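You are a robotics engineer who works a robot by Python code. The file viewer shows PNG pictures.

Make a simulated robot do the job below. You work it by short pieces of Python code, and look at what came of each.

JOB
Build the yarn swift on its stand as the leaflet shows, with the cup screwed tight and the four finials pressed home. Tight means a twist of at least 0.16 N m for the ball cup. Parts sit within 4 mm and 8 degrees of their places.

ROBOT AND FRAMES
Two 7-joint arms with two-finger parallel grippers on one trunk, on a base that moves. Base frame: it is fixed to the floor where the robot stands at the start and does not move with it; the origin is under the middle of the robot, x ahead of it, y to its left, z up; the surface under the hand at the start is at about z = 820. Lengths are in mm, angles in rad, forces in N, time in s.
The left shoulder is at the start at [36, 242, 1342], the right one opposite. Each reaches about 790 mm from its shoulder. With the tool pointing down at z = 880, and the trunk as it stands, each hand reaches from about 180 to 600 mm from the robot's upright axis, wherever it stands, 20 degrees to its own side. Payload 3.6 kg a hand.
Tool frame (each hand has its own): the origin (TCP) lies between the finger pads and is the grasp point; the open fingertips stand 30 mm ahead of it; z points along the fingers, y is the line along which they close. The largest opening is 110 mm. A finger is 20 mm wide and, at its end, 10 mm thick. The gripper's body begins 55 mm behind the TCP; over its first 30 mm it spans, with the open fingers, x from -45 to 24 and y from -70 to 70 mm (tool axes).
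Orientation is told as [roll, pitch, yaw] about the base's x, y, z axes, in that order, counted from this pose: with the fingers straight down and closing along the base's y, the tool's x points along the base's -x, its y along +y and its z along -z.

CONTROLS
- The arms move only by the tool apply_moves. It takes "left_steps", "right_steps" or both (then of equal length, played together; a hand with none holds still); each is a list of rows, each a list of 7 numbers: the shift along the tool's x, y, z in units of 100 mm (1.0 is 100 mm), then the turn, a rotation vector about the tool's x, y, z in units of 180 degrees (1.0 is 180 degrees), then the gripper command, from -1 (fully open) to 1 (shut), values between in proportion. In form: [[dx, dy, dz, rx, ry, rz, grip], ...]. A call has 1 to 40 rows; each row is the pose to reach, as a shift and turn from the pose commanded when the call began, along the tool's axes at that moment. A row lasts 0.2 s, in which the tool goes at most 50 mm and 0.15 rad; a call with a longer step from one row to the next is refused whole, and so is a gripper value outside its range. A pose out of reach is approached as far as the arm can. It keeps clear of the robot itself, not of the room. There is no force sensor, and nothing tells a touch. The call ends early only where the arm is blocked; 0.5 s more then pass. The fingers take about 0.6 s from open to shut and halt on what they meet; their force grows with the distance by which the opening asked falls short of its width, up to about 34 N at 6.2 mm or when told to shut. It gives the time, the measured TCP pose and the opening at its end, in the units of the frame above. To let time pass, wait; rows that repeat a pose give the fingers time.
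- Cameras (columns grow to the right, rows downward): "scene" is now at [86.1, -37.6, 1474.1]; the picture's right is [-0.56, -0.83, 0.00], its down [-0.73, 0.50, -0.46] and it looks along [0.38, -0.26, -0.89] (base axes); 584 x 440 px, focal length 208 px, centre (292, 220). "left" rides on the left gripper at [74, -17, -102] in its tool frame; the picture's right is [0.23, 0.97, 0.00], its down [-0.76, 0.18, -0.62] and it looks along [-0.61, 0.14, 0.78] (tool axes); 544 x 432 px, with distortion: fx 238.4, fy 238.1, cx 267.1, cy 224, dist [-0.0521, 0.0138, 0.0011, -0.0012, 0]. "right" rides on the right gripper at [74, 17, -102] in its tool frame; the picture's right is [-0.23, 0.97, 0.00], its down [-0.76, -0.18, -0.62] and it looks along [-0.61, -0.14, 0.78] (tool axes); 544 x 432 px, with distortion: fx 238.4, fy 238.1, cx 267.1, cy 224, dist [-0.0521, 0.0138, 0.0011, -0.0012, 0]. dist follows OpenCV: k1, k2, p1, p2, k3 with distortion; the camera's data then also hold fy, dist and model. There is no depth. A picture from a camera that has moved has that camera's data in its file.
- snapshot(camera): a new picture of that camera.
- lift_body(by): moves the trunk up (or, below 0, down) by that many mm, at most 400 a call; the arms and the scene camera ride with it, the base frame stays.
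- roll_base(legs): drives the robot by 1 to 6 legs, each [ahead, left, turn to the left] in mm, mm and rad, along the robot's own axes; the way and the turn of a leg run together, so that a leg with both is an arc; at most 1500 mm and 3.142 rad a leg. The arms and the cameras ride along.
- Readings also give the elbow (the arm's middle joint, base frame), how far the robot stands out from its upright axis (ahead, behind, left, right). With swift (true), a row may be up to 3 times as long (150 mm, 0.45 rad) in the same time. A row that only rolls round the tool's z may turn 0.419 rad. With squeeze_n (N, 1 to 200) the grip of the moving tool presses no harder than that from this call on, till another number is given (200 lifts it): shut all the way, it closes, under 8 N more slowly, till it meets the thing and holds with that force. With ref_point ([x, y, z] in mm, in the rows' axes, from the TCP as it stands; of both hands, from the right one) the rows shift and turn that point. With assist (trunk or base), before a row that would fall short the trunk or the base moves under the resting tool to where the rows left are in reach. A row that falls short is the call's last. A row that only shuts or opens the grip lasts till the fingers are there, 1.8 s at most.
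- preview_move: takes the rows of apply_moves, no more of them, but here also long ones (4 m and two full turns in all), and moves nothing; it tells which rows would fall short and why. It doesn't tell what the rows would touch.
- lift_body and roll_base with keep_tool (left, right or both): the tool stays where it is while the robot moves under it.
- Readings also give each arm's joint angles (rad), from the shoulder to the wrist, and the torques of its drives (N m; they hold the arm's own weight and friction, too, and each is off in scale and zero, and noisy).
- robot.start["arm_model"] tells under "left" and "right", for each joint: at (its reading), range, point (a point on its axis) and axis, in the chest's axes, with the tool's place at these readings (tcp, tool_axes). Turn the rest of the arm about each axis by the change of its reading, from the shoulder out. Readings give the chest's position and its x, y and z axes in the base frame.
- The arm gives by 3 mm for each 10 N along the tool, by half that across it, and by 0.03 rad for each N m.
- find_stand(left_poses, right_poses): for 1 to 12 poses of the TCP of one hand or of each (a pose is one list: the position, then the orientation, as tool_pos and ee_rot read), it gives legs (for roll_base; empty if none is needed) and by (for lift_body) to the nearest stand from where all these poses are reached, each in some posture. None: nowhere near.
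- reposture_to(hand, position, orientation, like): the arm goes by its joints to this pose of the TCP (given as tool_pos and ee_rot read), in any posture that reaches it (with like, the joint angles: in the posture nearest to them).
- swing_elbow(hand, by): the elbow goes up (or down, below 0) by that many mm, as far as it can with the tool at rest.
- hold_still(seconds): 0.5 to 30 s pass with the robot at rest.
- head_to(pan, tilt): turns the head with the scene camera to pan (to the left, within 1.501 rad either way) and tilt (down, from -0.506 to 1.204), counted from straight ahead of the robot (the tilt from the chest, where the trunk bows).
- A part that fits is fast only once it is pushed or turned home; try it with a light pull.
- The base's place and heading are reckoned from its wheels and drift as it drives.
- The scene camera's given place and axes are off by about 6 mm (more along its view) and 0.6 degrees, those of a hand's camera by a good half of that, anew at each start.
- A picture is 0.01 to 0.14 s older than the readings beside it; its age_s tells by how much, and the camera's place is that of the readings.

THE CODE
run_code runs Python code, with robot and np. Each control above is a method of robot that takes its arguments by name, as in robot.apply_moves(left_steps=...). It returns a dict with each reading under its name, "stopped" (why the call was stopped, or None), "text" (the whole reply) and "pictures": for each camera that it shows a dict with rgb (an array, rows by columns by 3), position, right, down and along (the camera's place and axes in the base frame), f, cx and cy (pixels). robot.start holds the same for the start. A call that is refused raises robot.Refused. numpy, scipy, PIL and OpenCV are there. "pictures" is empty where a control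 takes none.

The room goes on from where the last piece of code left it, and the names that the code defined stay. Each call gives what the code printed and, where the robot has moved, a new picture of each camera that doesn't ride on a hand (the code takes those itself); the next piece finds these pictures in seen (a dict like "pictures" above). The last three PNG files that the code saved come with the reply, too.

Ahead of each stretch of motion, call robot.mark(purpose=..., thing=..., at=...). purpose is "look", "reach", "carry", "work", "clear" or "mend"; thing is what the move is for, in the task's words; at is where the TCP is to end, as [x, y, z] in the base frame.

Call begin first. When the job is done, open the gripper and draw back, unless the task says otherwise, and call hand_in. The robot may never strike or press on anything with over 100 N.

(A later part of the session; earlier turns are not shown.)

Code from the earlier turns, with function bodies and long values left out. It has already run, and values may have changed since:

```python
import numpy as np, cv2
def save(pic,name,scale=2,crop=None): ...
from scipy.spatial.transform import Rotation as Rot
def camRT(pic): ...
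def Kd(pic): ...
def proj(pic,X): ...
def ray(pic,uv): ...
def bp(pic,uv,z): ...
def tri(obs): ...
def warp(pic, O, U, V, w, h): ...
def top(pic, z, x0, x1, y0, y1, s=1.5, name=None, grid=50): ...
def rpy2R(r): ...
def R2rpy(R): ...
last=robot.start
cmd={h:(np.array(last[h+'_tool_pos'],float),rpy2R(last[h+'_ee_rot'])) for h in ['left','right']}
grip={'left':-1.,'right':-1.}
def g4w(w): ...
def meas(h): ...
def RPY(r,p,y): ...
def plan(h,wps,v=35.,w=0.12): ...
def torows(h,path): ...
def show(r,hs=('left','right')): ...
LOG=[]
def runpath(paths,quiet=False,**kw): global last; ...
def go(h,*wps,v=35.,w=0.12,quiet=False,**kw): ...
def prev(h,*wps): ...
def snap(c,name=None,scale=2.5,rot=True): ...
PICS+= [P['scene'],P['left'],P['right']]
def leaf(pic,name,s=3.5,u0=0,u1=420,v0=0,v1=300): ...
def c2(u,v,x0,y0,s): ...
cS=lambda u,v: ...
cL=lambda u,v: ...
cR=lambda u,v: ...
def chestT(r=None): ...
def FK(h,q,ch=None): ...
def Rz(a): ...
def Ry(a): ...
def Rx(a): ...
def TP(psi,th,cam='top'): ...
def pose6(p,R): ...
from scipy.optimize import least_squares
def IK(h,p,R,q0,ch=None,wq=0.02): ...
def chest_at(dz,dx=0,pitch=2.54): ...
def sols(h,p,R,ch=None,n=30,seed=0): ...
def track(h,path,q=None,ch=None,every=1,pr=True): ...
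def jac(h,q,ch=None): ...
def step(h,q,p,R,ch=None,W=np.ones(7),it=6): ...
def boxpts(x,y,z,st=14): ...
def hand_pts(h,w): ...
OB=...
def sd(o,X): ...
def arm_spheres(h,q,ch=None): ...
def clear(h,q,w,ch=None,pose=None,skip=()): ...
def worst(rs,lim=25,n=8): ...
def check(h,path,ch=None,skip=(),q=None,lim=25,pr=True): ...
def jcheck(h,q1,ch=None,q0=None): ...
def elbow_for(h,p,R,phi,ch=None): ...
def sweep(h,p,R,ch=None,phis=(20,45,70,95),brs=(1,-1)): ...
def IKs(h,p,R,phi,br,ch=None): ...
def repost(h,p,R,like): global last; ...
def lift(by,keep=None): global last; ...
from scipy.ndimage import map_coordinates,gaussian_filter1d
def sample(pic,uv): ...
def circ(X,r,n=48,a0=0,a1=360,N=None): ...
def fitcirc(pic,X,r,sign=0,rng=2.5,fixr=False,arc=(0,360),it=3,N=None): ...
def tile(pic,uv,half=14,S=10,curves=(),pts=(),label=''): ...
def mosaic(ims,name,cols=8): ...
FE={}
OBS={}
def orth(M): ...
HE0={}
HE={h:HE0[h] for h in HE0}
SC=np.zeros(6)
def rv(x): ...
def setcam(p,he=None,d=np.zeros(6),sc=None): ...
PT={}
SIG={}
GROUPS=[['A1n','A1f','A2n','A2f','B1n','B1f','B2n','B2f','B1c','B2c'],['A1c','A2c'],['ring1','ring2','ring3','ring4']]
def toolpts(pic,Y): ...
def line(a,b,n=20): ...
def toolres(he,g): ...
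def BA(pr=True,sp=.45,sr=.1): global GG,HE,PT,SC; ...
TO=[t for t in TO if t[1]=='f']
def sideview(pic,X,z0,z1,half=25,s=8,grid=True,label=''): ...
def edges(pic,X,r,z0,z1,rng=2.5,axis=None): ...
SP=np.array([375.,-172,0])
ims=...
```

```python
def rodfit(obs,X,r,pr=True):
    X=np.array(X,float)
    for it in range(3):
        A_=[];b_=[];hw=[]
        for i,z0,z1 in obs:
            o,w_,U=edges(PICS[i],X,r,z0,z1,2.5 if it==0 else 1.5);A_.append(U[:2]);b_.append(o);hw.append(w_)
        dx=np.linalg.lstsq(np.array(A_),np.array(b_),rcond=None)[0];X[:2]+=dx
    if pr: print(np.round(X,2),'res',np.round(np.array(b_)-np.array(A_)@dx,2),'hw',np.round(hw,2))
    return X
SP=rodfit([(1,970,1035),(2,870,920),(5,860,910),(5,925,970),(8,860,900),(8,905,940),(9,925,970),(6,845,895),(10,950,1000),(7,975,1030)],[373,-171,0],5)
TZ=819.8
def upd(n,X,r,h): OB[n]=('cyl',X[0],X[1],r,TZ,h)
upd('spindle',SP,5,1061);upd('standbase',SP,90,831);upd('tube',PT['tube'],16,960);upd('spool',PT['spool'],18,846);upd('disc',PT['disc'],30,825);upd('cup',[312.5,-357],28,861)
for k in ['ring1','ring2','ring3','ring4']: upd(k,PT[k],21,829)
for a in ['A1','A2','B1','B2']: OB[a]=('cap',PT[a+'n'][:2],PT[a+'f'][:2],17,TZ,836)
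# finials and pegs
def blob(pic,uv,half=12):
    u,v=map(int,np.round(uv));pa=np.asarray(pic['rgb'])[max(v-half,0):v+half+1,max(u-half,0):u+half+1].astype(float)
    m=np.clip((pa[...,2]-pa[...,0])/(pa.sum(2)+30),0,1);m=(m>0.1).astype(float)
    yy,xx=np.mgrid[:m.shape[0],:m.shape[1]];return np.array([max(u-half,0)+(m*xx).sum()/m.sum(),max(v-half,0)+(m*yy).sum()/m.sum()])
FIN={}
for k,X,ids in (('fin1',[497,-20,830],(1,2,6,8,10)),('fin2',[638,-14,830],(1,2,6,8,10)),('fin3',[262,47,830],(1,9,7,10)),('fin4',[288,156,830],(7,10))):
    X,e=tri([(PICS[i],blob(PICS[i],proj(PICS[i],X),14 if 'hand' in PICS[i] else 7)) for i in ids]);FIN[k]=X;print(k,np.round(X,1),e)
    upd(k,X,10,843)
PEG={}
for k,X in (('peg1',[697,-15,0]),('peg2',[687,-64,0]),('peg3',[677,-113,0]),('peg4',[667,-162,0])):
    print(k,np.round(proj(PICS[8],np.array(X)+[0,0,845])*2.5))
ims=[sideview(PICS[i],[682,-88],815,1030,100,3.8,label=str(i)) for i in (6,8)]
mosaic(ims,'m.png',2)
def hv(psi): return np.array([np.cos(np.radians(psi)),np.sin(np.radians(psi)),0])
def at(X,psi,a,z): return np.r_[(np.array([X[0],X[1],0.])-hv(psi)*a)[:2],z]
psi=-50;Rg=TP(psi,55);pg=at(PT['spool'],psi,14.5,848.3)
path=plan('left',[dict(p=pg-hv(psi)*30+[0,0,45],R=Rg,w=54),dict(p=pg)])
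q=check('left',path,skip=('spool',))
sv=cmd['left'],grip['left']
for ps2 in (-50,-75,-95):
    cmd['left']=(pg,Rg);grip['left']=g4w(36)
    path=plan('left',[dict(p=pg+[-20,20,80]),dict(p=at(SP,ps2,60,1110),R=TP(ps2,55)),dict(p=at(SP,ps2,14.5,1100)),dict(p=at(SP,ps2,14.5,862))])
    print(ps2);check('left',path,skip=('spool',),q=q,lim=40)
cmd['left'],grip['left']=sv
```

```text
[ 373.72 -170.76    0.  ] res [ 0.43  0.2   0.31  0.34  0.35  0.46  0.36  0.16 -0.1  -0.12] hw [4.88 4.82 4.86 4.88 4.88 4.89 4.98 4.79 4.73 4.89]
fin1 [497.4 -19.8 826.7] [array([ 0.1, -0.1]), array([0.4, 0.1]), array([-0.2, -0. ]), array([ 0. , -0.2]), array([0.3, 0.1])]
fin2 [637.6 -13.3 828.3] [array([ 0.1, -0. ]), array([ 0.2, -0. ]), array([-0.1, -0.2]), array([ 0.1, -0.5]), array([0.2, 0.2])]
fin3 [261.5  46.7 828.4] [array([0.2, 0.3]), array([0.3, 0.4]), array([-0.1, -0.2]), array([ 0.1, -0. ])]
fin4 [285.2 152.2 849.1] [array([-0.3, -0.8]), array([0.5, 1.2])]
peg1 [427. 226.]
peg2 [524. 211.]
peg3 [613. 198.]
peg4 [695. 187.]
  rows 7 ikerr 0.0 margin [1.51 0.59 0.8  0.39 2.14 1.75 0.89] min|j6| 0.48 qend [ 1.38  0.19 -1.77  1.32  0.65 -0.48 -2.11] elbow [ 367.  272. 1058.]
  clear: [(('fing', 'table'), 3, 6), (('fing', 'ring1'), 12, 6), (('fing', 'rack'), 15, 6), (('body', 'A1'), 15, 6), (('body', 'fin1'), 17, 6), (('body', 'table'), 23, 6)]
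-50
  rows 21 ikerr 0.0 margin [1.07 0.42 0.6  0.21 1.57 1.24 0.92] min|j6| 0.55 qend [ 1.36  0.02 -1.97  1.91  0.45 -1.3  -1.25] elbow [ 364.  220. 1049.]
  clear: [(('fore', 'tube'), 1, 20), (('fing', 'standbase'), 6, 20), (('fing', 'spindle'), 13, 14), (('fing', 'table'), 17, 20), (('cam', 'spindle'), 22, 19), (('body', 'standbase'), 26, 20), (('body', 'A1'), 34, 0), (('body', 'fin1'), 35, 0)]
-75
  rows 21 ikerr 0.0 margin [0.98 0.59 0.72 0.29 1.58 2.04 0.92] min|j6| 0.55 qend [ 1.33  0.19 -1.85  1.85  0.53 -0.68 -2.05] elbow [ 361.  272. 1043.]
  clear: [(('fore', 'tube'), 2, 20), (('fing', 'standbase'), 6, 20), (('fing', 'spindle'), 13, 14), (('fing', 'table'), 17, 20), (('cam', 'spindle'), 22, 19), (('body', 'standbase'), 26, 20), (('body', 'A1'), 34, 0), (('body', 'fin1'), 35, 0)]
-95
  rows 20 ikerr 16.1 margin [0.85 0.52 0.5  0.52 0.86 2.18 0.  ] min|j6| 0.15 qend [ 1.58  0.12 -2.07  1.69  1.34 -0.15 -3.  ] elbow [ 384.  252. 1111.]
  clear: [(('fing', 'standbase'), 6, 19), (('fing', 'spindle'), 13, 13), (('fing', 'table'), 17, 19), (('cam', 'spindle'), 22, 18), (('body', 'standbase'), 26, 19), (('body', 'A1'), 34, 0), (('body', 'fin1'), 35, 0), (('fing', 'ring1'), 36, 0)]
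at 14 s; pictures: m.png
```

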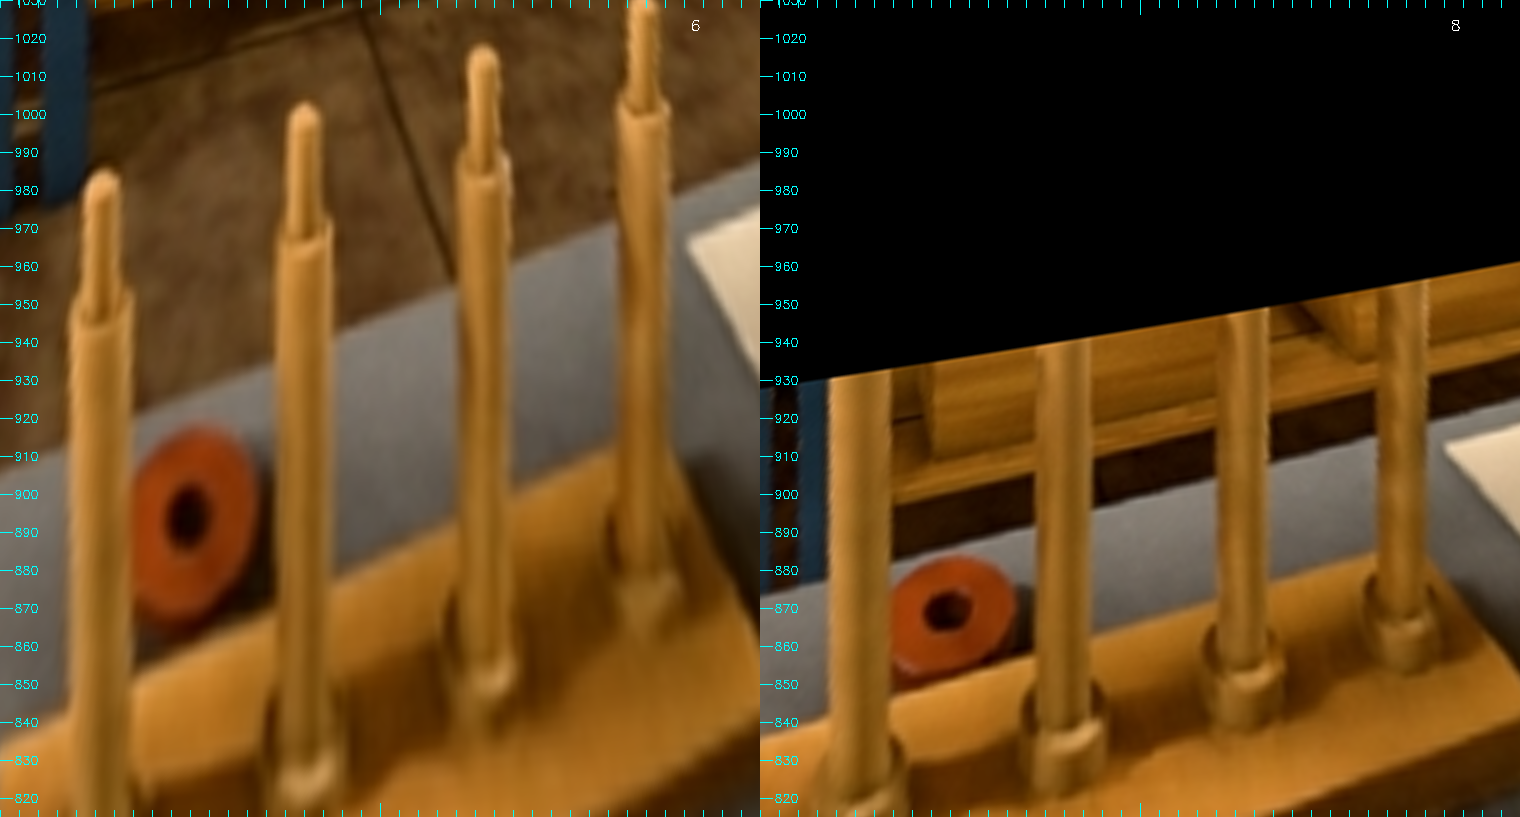

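```python
def swung(h,q,by,ch=None):
    p,R,pts,_=FK(h,q,ch);z=pts[3][2]+by
    def f(x):
        pp,RR,pt,_=FK(h,x,ch);return np.r_[(pp-p)/5,Rot.from_matrix(RR@R.T).as_rotvec()*40,(pt[3][2]-z)/20,.01*(x-q)]
    return least_squares(f,q).x
def chain(h,q,pose,g,wps,**kw):
    sv=cmd[h],grip[h];cmd[h]=pose;grip[h]=g
    try: path=plan(h,wps)
    finally: cmd[h],grip[h]=sv
    return check(h,path,q=q,**kw),(path[-1][0],path[-1][1]),path[-1][2]
for by in (50,90):
    print('by',by)
    q=swung('left',np.array(last['left_joint angles']),by);print(np.round(q,2))
    q,po,g=chain('left',q,cmd['left'],-1,[dict(p=pg-hv(psi)*30+[0,0,45],R=Rg,w=54),dict(p=pg)],skip=('spool',))
    for ps2 in (-50,-65):
        chain('left',q,po,g4w(36),[dict(p=pg+[-20,20,80]),dict(p=at(SP,ps2,60,1110),R=TP(ps2,55)),dict(p=at(SP,ps2,14.5,1100)),dict(p=at(SP,ps2,14.5,862))],skip=('spool',),lim=45)
```

```text
by 50
[ 1.69  0.59 -1.83  2.24  0.71 -1.14 -1.44]
  rows 7 ikerr 0.0 margin [1.31 0.56 0.62 0.39 2.21 1.83 1.17] min|j6| 0.41 qend [ 1.49  0.16 -1.95  1.32  0.51 -0.41 -1.83] elbow [ 377.  263. 1087.]
  clear: [(('fing', 'table'), 3, 6), (('fing', 'ring1'), 12, 6), (('fing', 'rack'), 15, 6), (('body', 'A1'), 15, 6), (('body', 'fin1'), 17, 6), (('body', 'table'), 23, 6)]
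  rows 21 ikerr 0.0 margin [0.85 0.34 0.46 0.21 1.62 1.45 1.19] min|j6| 0.47 qend [ 1.52 -0.06 -2.1   1.91  0.46 -1.28 -1.05] elbow [ 377.  197. 1093.]
  clear: [(('fing', 'standbase'), 6, 20), (('fing', 'spindle'), 13, 14), (('fing', 'table'), 17, 20), (('cam', 'spindle'), 22, 19), (('fore', 'tube'), 24, 20), (('body', 'standbase'), 26, 20), (('body', 'A1'), 34, 0), (('body', 'fin1'), 35, 0)]
  rows 21 ikerr 0.0 margin [0.81 0.49 0.55 0.23 1.75 1.9  1.19] min|j6| 0.47 qend [ 1.47  0.09 -2.02  1.9   0.35 -0.89 -1.48] elbow [ 376.  242. 1078.]
  clear: [(('fing', 'standbase'), 6, 20), (('fore', 'tube'), 10, 20), (('fing', 'spindle'), 13, 14), (('fing', 'table'), 17, 20), (('cam', 'spindle'), 22, 19), (('body', 'standbase'), 26, 20), (('body', 'A1'), 34, 0), (('body', 'fin1'), 35, 0)]
by 90
[ 1.85  0.54 -2.    2.24  0.64 -1.07 -1.29]
  rows 7 ikerr 0.0 margin [1.16 0.52 0.5  0.39 2.27 1.9  1.41] min|j6| 0.38 qend [ 1.56  0.12 -2.07  1.32  0.38 -0.38 -1.59] elbow [ 383.  254. 1106.]
  clear: [(('fing', 'table'), 3, 6), (('fing', 'ring1'), 12, 6), (('fing', 'rack'), 15, 6), (('body', 'A1'), 15, 6), (('body', 'fin1'), 17, 6), (('body', 'table'), 23, 6)]
  rows 21 ikerr 0.0 margin [0.68 0.26 0.36 0.21 1.68 1.58 1.42] min|j6| 0.43 qend [ 1.64 -0.14 -2.21  1.91  0.47 -1.26 -0.88] elbow [ 379.  174. 1128.]
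  clear: [(('fing', 'standbase'), 6, 20), (('fing', 'spindle'), 13, 14), (('fing', 'table'), 17, 20), (('cam', 'spindle'), 22, 19), (('body', 'standbase'), 26, 20), (('body', 'A1'), 34, 0), (('body', 'fin1'), 35, 0), (('fing', 'ring1'), 36, 0)]
  rows 21 ikerr 0.0 margin [0.63 0.43 0.44 0.23 1.88 1.95 1.42] min|j6| 0.43 qend [ 1.58  0.03 -2.13  1.9   0.29 -0.88 -1.29] elbow [ 383.  225. 1109.]
  clear: [(('fing', 'standbase'), 6, 20), (('fing', 'spindle'), 13, 14), (('fing', 'table'), 17, 20), (('cam', 'spindle'), 22, 19), (('fore', 'tube'), 23, 20), (('body', 'standbase'), 26, 20), (('body', 'A1'), 34, 0), (('body', 'fin1'), 35, 0)]
at 14 s; pictures: none, as the robot has not moved
```

```python
def swing(h,by):
    global last
    r=robot.swing_elbow(hand=h,by=by);last=r;show(r,[h]);return r
_snap=snap
def snap(c,name=None,scale=2.5):
    p=_snap(c,None);p['raw']=camRT(p);setcam(p)
    if name: save(p,name,scale)
    return p
robot.mark(purpose='reach',thing='spool',at=list(map(float,pg)))
swing('left',80)
pre=pg-hv(psi)*22+[0,0,35]
go('left',dict(p=pre,R=Rg,w=56))
p=snap('left','l.png')
ims=[]
for k,r_ in (('spool',5.4),('ring1',7.4)):
    X,r2,rms=fitcirc(p,PT[k],r_,1,2.5);print(k,np.round(X-PT[k],2),r2,rms);OBS[len(PICS)-1,k]=proj(p,X)
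    X2,r3,rms=fitcirc(p,X-[0,0,1],18 if k=='spool' else 21,0,2,arc=(-140,40));print(X2-X,r3,rms)
    ims.append(tile(p,proj(p,X),40,8,[circ(X,r2)[0],circ(X2,r3)[0]]))
mosaic(ims,'m.png')
```

```text
left pos [469.8   9.9 979.1] rpy [  0.1  55.  140.1] w 110.0 err [ 0.7 -1.1 -0.6] [-0.05  0.19 -0.18] q [ 1.83  0.55 -1.98  2.24  0.66 -1.08 -1.31] elb [359.5, 386.8, 1185.4]
t 15.3 stopped None chest [57.8, 0.3, 1172.9]
left pos [573.  -77.  883.2] rpy [  0.   54.7 129.7] w 56.1 err [-0.2 -3.2 -0.1] [ 0.22  0.18 -0.28] q [ 1.66  0.21 -2.05  1.51  0.47 -0.47 -1.61] elb [386.4, 280.9, 1133.4]
t 16.8 stopped None chest [57.7, 0.1, 1173.0]
pic 11
spool [-1.08 -2.23  0.  ] 5.273382411940559 0.36142700565666225
[-1.56602377  0.18089878 -1.        ] 19.460382896834496 0.5271059952877495
ring1 [ 0.26 -1.36  0.  ] 7.609951408811626 0.1532192696746182
[-0.04993155 -0.46020604 -1.        ] 21.13131157329379 0.1744507922824101
at 17 s; pictures: scene, l.png, m.png
```

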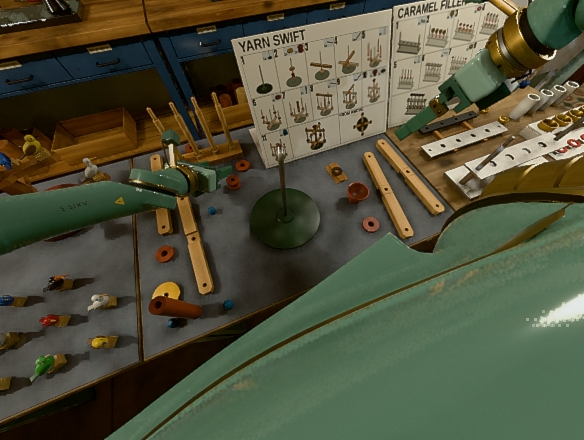

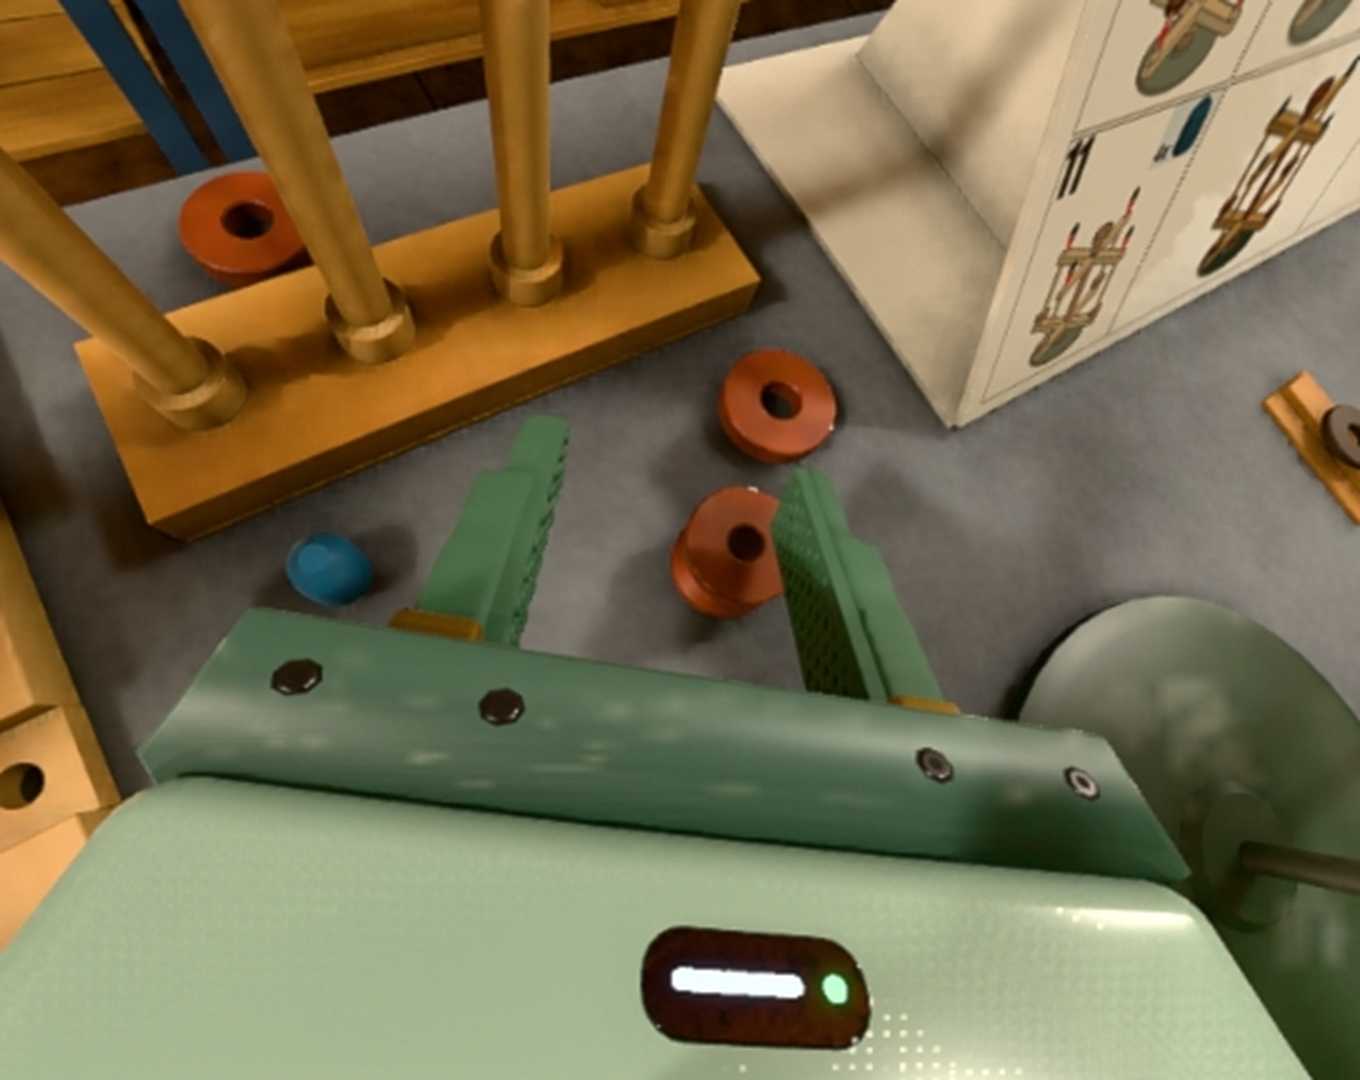

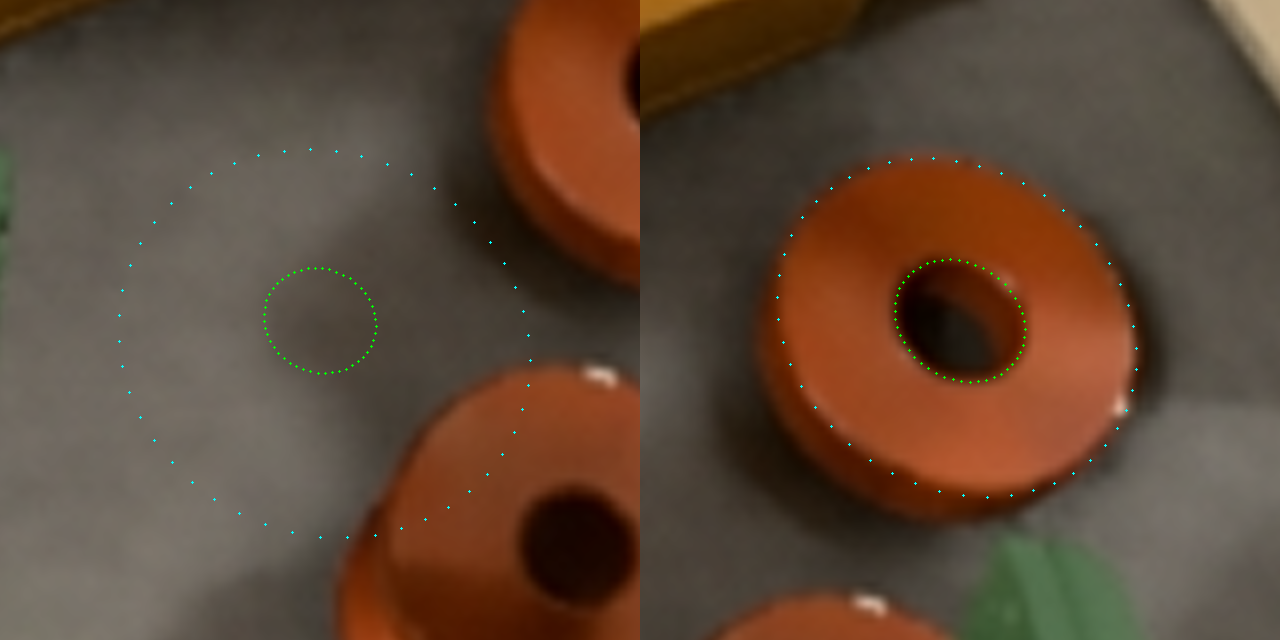

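```python
del OBS[11,'spool']
p=PICS[11];pt,Rt=p['meas'];print('raw cam in tool',Rt.T@(p['raw'][1]-pt),'cmd',p['cmd'][0],p['age_s'])
X=bp(p,cR(746,543),PT['spool'][2]);X,r2,rms=fitcirc(p,X,5.4,1,2.5);print(X,r2,rms)
r=robot.snapshot(camera='left');print(r.keys())
p2=snap('left');print(p2['raw'][1],p['raw'][1],p2['age_s'])
X2,r2,rms=fitcirc(p2,X,5.4,1,2.5);print(X2,r2,rms)
s4=snap('scene')
Xs,r2,rms=fitcirc(s4,X,5.4,1,2);print(Xs,r2,rms)
print(tri([(p2,proj(p2,X2)),(s4,proj(s4,Xs))]))
for k,r_ in (('ring1',7.4),('ring4',7.4),('A2c',5.3)):
    Y,r2,rms=fitcirc(p2,PT[k],r_,1,2.5);print(k,np.round(Y-PT[k],2),r2,rms)
a=top(PICS[10],830,100,800,-620,250,.9);b=top(s4,830,100,800,-620,250,.9);mosaic([a,b],'m.png',2)
```

```text
raw cam in tool [  74.2921492   -18.36035239 -103.79741821] cmd [573.24778394 -73.79298584 883.3       ] 0.075
[ 564.10389375 -107.88424597  845.22710251] 5.826115658198566 0.215592646152122
dict_keys(['stopped', 'text', 'taken', 'pictures'])
pic 12
[ 560.6  -33.2 1003.8] [ 560.4  -33.1 1003.8] 0.075
[ 564.57461801 -107.19782843  845.22710251] 5.962898453439264 0.5261547569338537
pic 13
[ 563.62165142 -108.34068367  845.22710251] 9.923535147828067 0.5269681140217302
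(array([ 564.69717876, -108.22018538,  843.81077528]), [array([ 0.3, -0.4]), array([-0.1,  0.1])])
ring1 [-0.31 -1.21  0.  ] 7.532169073896974 0.24674214664928865
ring4 [-0.31 -1.74  0.  ] 7.431553257090185 0.14376408068921762
A2c [ 0.46 -1.56  0.  ] 5.433584233591558 0.14980293833042665
at 17 s; pictures: m.png
```

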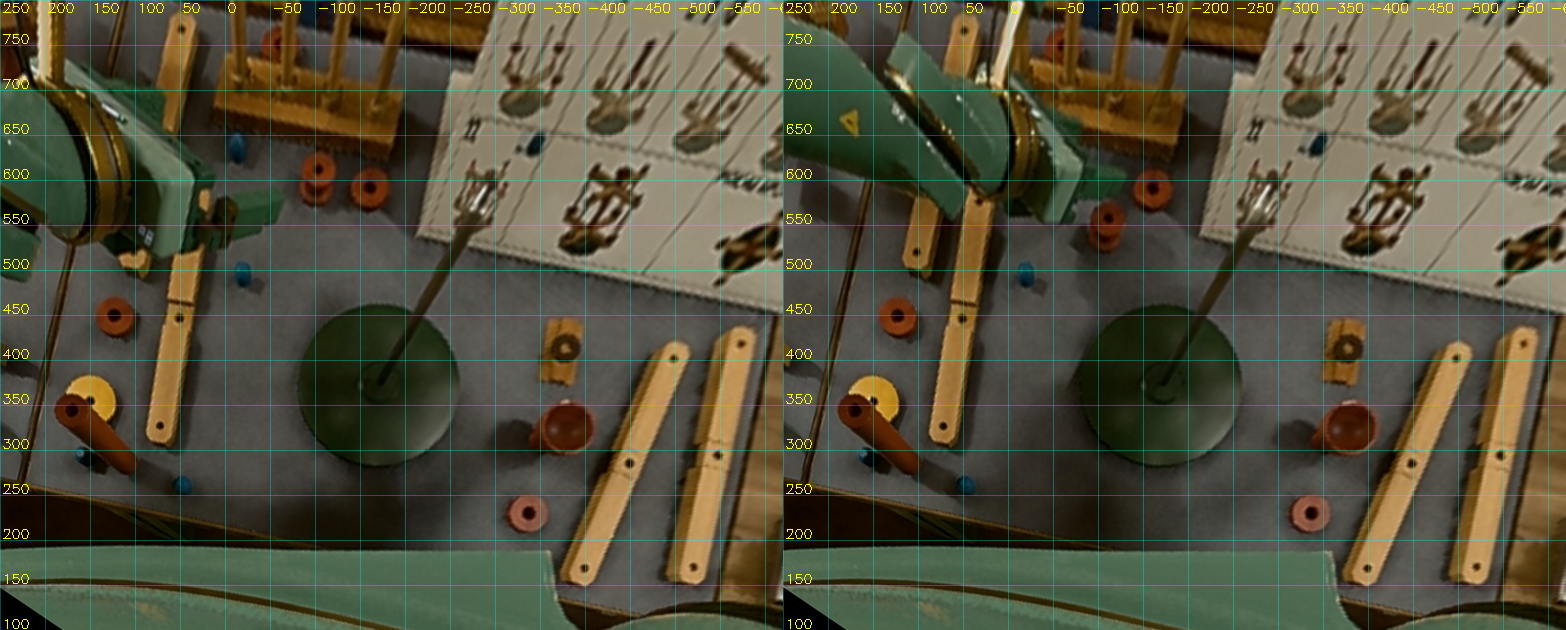

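```python
p3=snap('left');s5=snap('scene')
ims=[top(PICS[i],845.2,500,640,-170,-50,4,grid=20) for i in (11,12,14,13,15)]
mosaic(ims,'m.png',3)
```

```text
pic 14
pic 15
at 17 s; pictures: m.png
```

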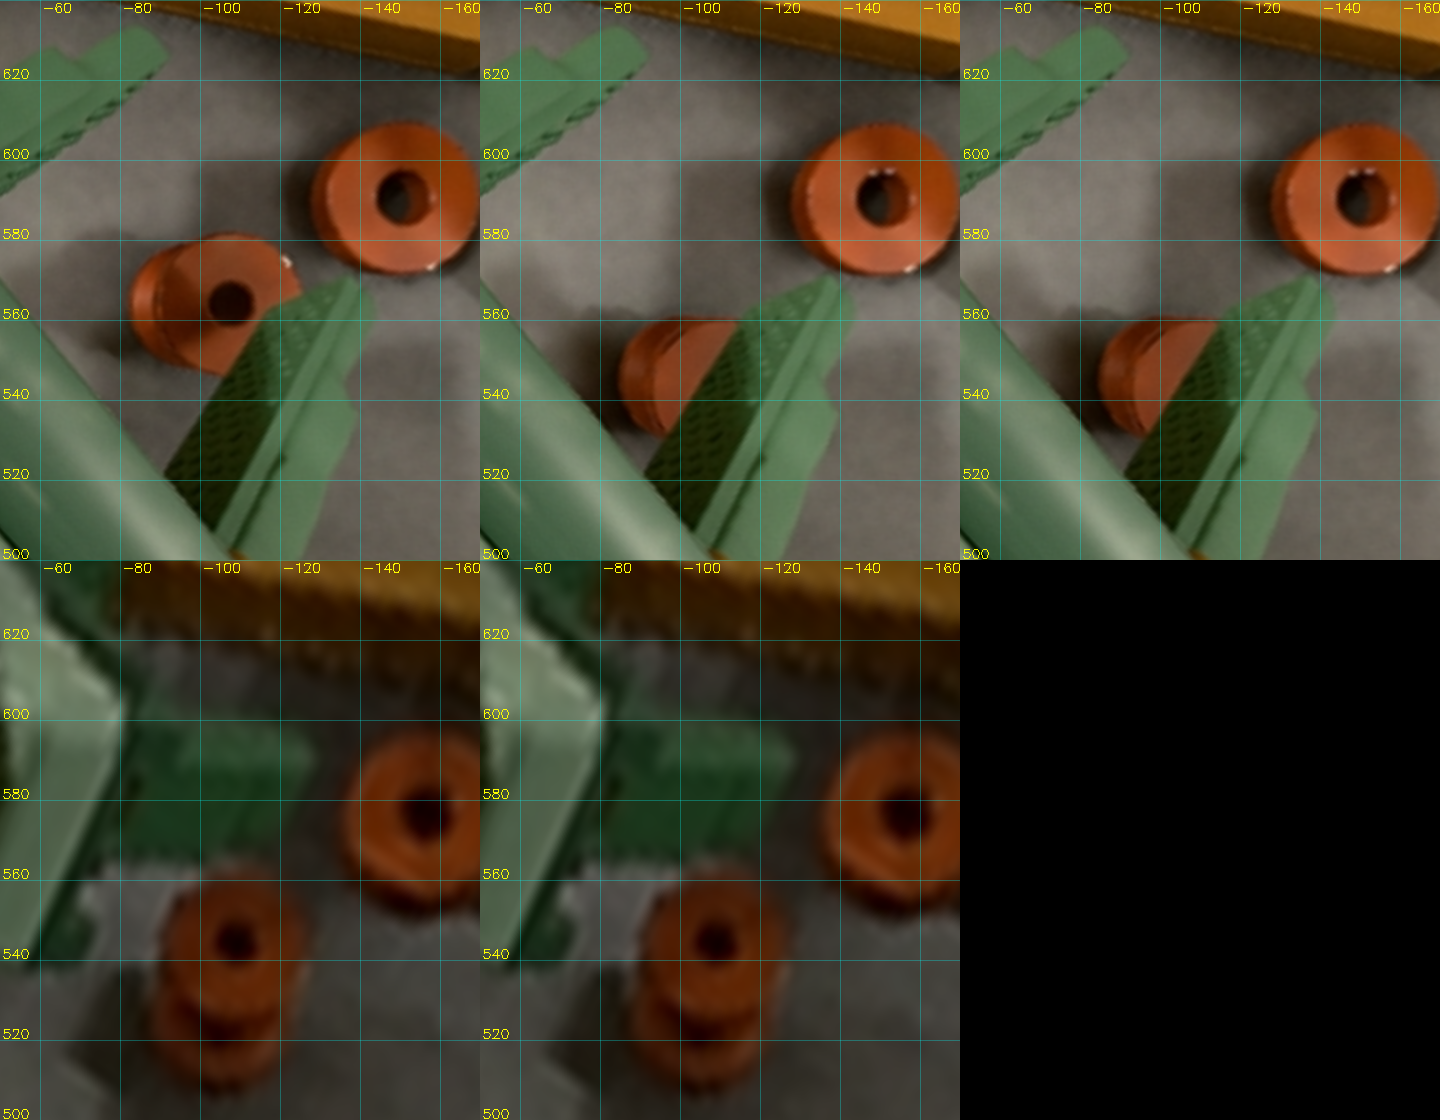

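```python
Xs,r2,rms=fitcirc(PICS[15],[544.5,-109,845.2],5.4,1,2);print(Xs,r2,rms)
Y,_,_=fitcirc(PICS[15],PT['ring1'],7.4,1,2);print(Y-PT['ring1'])
ims=[sideview(PICS[i],FIN[k],805,860,20,9,label=str(i)) for i,k in ((2,'fin1'),(2,'fin2'),(9,'fin1'),(14,'fin2'))]
mosaic(ims,'m.png',4)
def boxedges(x,y,z):
    out=[]
    for a in x:
        for b in y: out.append(line([a,b,z[0]],[a,b,z[1]],14))
        for c in z: out.append(line([a,y[0],c],[a,y[1],c],20))
    for b in y:
        for c in z: out.append(line([x[0],b,c],[x[1],b,c],14))
    return np.concatenate(out)
ims=[]
for si,hi in ((0,1),(0,2),(10,8),(10,9)):
    hp=PICS[hi];sy=-1 if hp['hand']=='left' else 1
    Rh,th=HE[hp['hand']]
    cb=boxedges((-21,21),(-21,21),(-23,0))@Rh.T+th
    ims.append(tile(PICS[si],proj(PICS[si],toolpts(hp,[0,0,-90])),75,5,[toolpts(hp,boxedges((-45,24),(-70,70),(-85,-55))),toolpts(hp,cb),toolpts(hp,line([0,0,0],[0,0,-190],20))]))
mosaic(ims,'m2.png',2)
```

```text
[ 544.13305005 -108.94041872  845.2       ] 5.186328300136876 0.05375570536266939
[-0.6679664   0.68428745  0.        ]
at 17 s; pictures: m.png, m2.png
```

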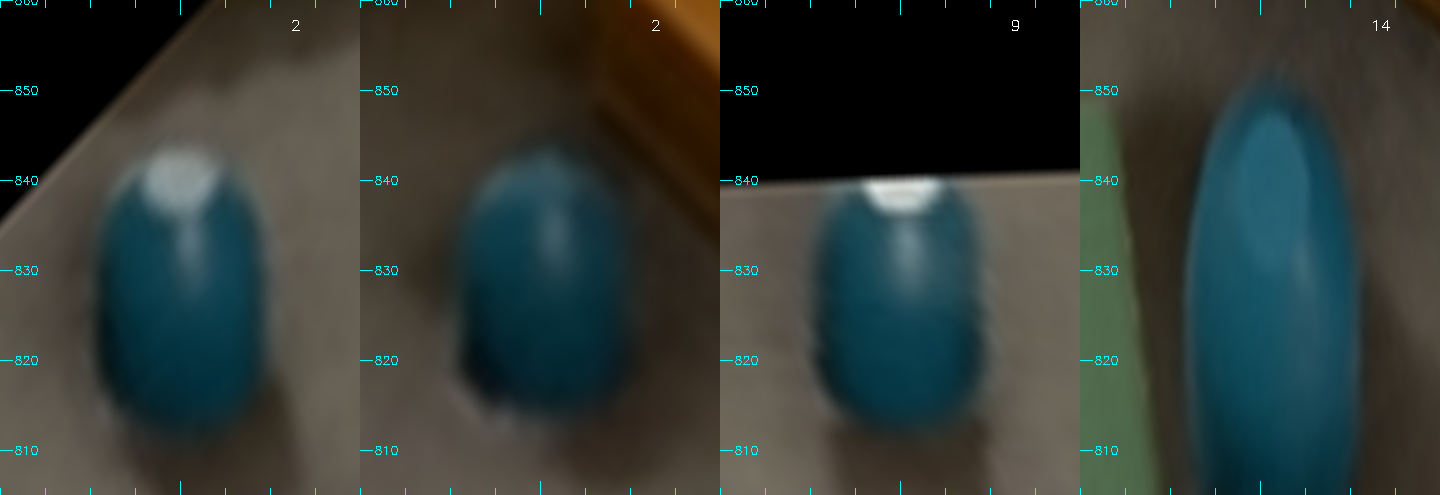

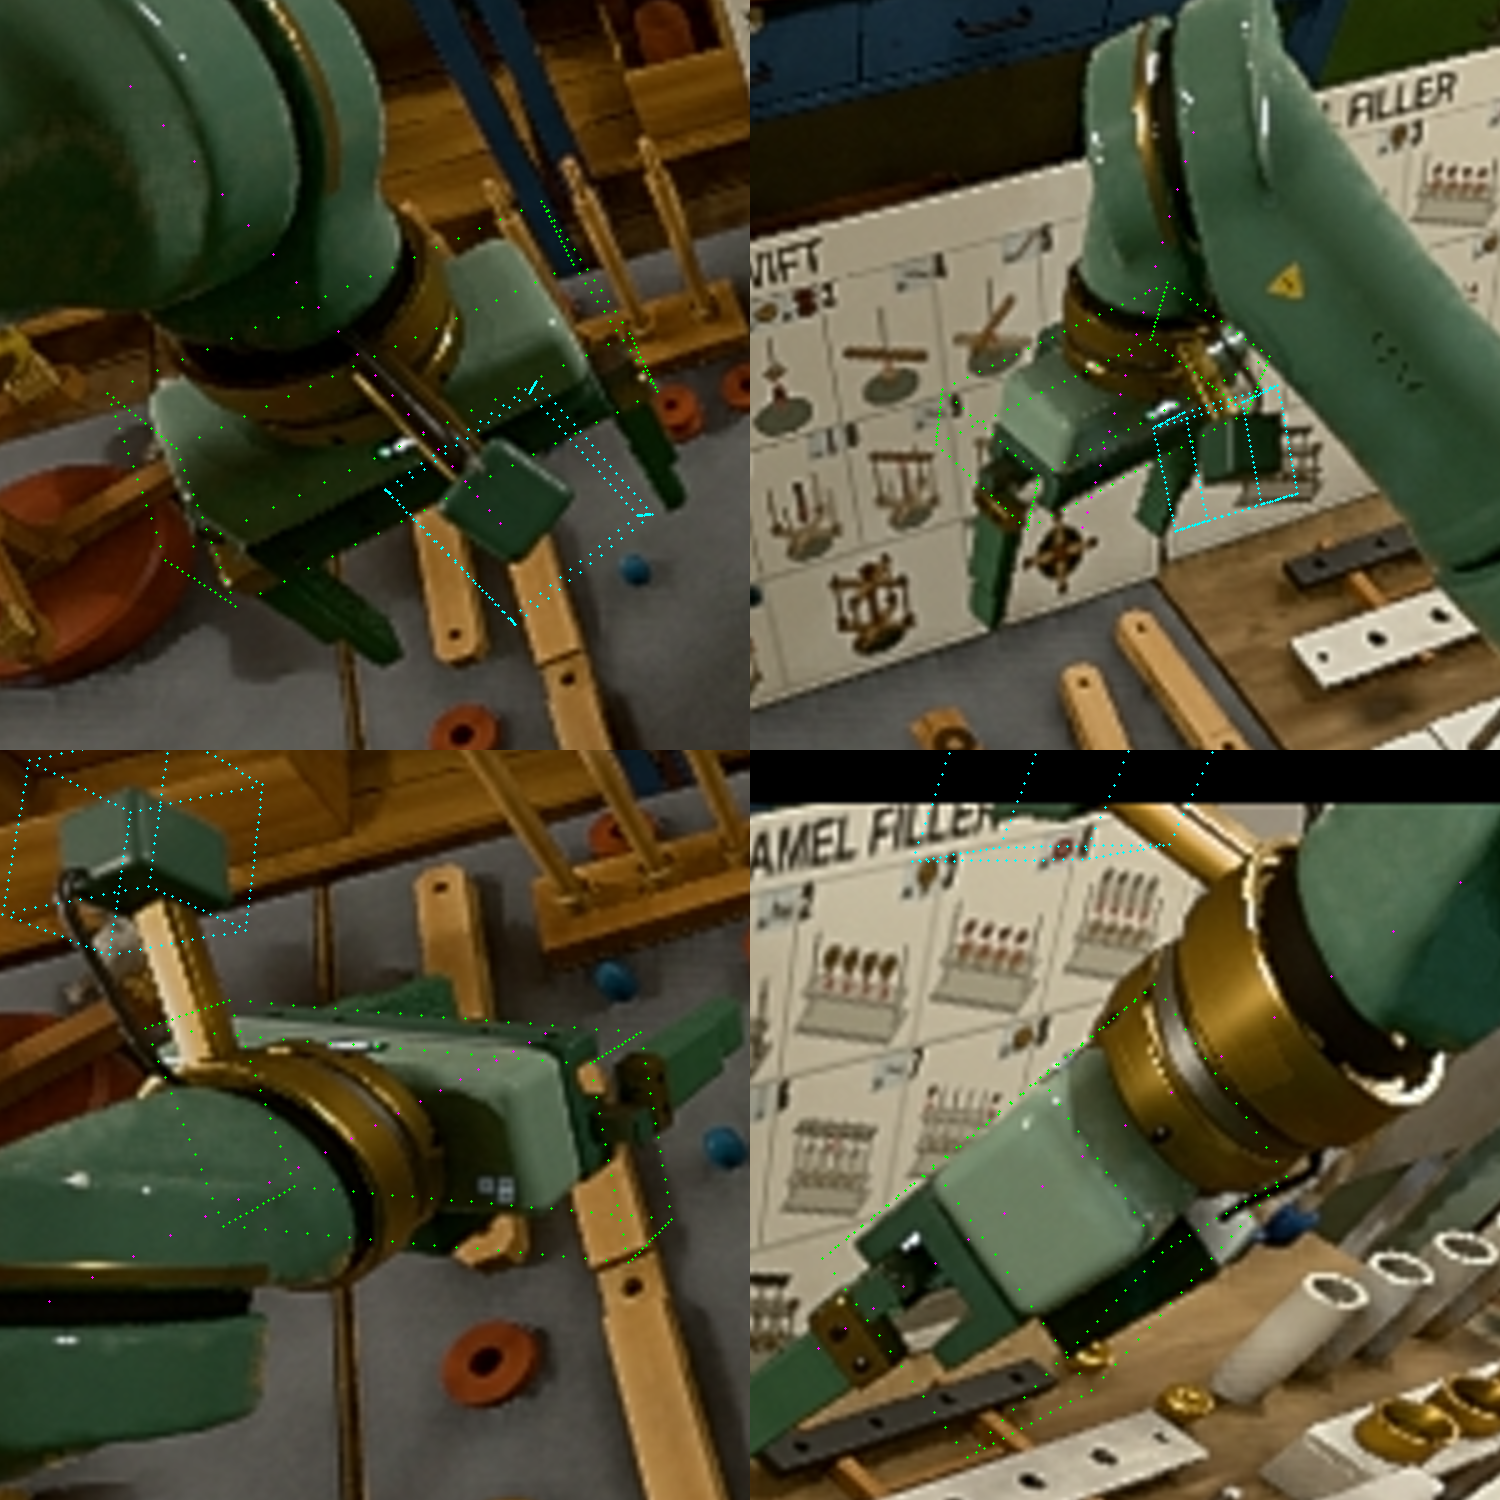

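```python
def hand_pts(h,w):
    sy=-1 if h=='left' else 1
    return {'fing':np.r_[boxpts((-10,10),(w/2,w/2+10),(0,30),8),boxpts((-10,10),(-w/2-10,-w/2),(0,30),8),boxpts((-12,12),(w/2,w/2+17),(-55,0),10),boxpts((-12,12),(-w/2-17,-w/2),(-55,0),10)],
     'body':np.r_[boxpts((-25,24),(-66,66),(-115,-55)),boxpts((-45,-25),(-45,45),(-115,-55)),boxpts((-47,36),(-36,36),(-150,-115))],
     'cam':np.r_[boxpts((60,98),(sy*19-16,sy*19+16),(-127,-92)),boxpts((30,75),(sy*10-10,sy*10+10),(-150,-110))]}
for k in FIN: upd(k,FIN[k],9.5,840)
SPOOL=np.array([544.5,-109.3,845.4]);upd('spool',SPOOL,18,846)
def corr(h):
    """shift my record of the commanded pose toward the readings"""
    E=[(np.array(r[h+'_tool_pos'])-c[h][0]) for c,r in LOG[-3:]];print(np.round(E,1))
cmd['left']=(cmd['left'][0]+[0.2,-1.3,-0.3],cmd['left'][1])
psi=-50;Rg=TP(psi,50);pg=at(SPOOL,psi,12,849.3)
wps=[dict(p=pg-hv(psi)*8+[0,0,36],R=Rg,w=56),dict(p=pg+[0,0,8],v=20),dict(p=pg,v=10)]
check('left',plan('left',wps))
robot.mark(purpose='reach',thing='spool',at=list(map(float,pg)))
go('left',*wps)
p=snap('left','l.png')
X,r2,rms=fitcirc(p,SPOOL,5.4,1,3);print(X,r2,rms)
Y,r3,rms=fitcirc(p,PT['ring1'],7.5,1,3);print(Y-PT['ring1'],r3,rms)
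pt,Rt=p['meas'];print('in tool',Rt.T@(X-pt))
```

```text
rows 5 ikerr 0.0 margin [1.25 0.52 0.47 0.89 2.24 2.24 1.42] min|j6| 0.55 qend [ 1.62  0.11 -2.09  1.51  0.54 -0.58 -1.57] elbow [ 386.  252. 1121.]
  clear: [(('fing', 'table'), 3, 4), (('fing', 'spool'), 10, 2), (('body', 'fin1'), 12, 4)]
left pos [ 537.5 -100.9  849.8] rpy [  0.1  49.7 130. ] w 56.1 err [ 0.7 -0.8  0.5] [ 0.2   0.27 -0.08] q [ 1.63  0.11 -2.1   1.52  0.55 -0.57 -1.57] elb [386.2, 252.8, 1125.2]
t 18.5 stopped None chest [57.7, -0.0, 1172.9]
pic 16
[ 543.73329089 -110.24051356  845.4       ] 5.574389190781825 0.21587794515461292
[ 0.82854837 -1.02607036  0.        ] 7.55444016544601 0.13809356489743715
in tool [ 3.86849319  1.20707543 11.35943829]
at 18 s; pictures: scene, l.png
```

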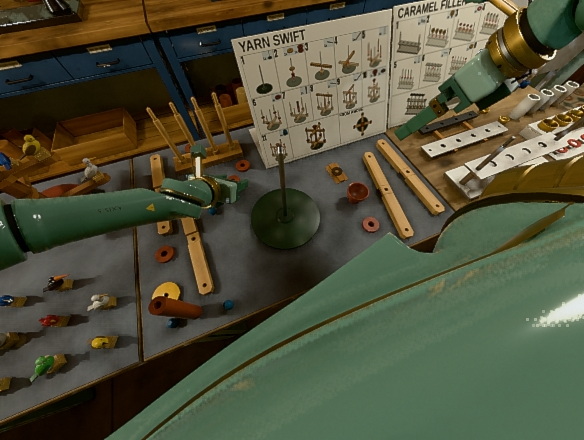

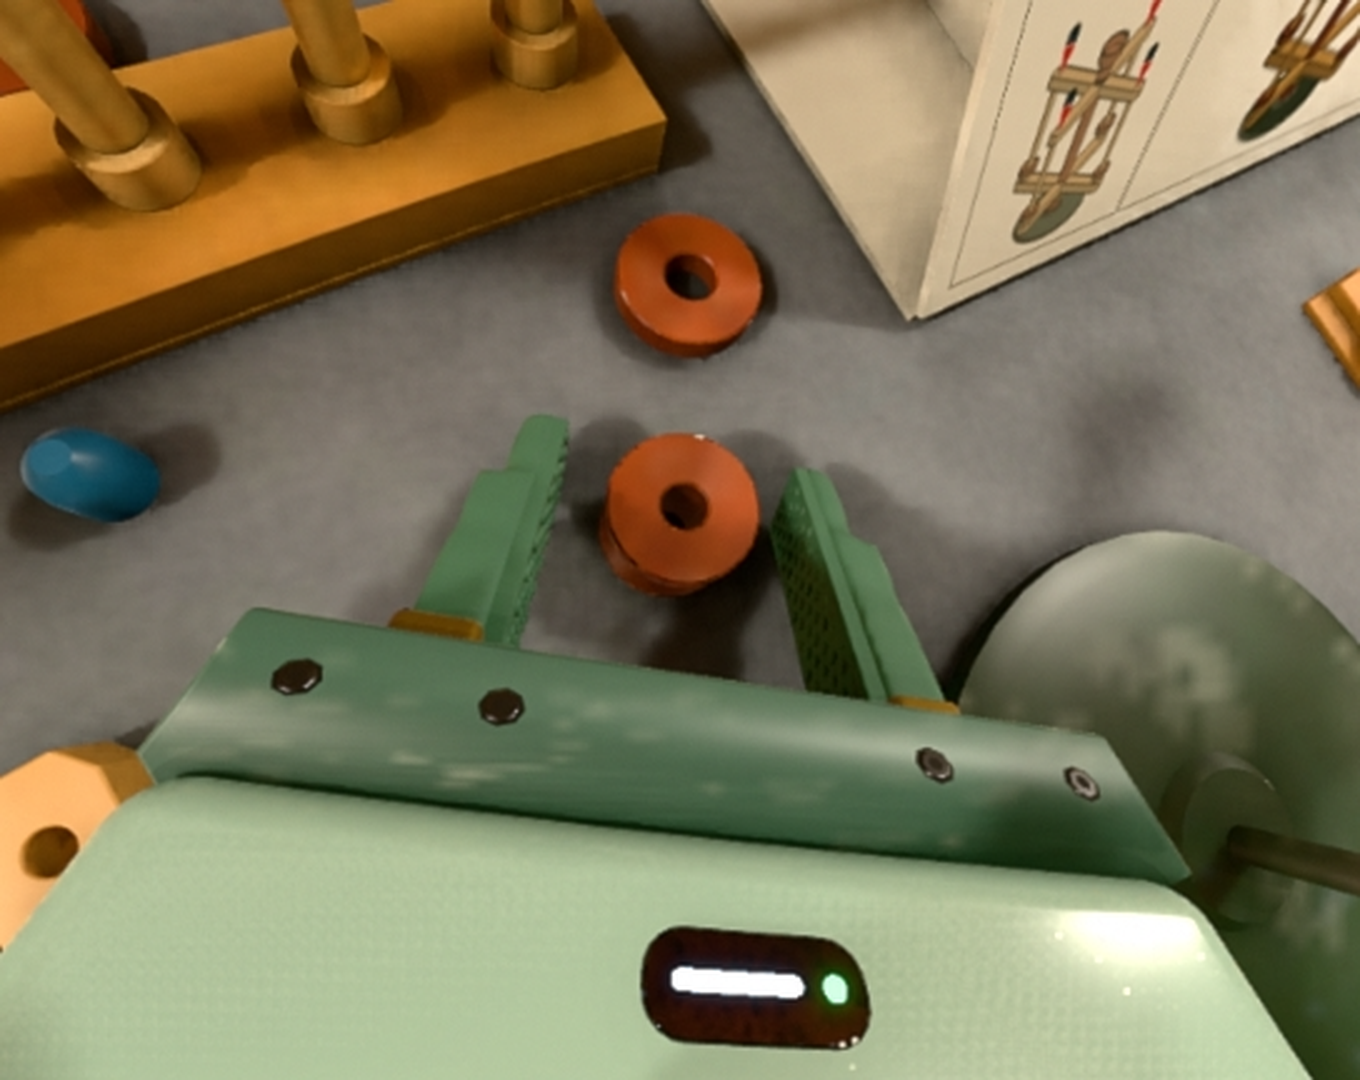

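```python
def close(h,**kw): return go(h,dict(g=1,gnow=True),**kw)
close('left')
p=snap('left');X,r2,rms=fitcirc(p,X,5.5,1,3);pt,Rt=p['meas'];HOLD=Rt.T@(X-pt);print(X,r2,rms,'in tool',HOLD)
del OB['spool']
ps=-45;Rs=TP(ps,50);pre=at(SP,ps,12+52,1102)
wps=[dict(p=pg+[-4,4,30],v=20),dict(p=[480,-95,1020]),dict(p=pre+[25,15,-5]),dict(p=pre,R=Rs,v=20)]
check('left',plan('left',wps))
robot.mark(purpose='carry',thing='spool',at=list(map(float,at(SP,ps,12,864))))
go('left',*wps)
p=snap('left','l.png')
```

```text
left pos [ 537.2 -100.4  849.5] rpy [  0.2  49.7 130. ] w 34.5 err [ 0.4 -0.3  0.2] [ 0.15  0.32 -0.17] q [ 1.63  0.11 -2.1   1.52  0.55 -0.57 -1.57] elb [386.2, 252.8, 1125.2]
t 19.5 stopped None chest [57.8, -0.0, 1172.9]
pic 17
[ 544.58243939 -110.0448568   845.4       ] 5.780201275570569 0.21919675794867943 in tool [ 4.72610959  0.49757165 11.90588025]
  rows 14 ikerr 0.0 margin [0.53 0.39 0.47 0.24 1.53 1.69 1.44] min|j6| 0.6 qend [ 2.44 -0.01 -1.78  2.27  1.33 -1.17 -0.95] elbow [ 318.  211. 1368.]
  clear: [(('fing', 'table'), 18, 0)]
left pos [ 329.  -126.2 1101.6] rpy [  0.1  49.8 134.9] w 34.5 err [ 0.5 -0.7 -0.4] [ 0.08  0.13 -0.17] q [ 2.46 -0.01 -1.79  2.27  1.32 -1.14 -0.95] elb [314.9, 213.1, 1376.0]
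t 22.8 stopped None chest [57.6, -0.0, 1172.9]
pic 18
at 23 s; pictures: scene, l.png
```

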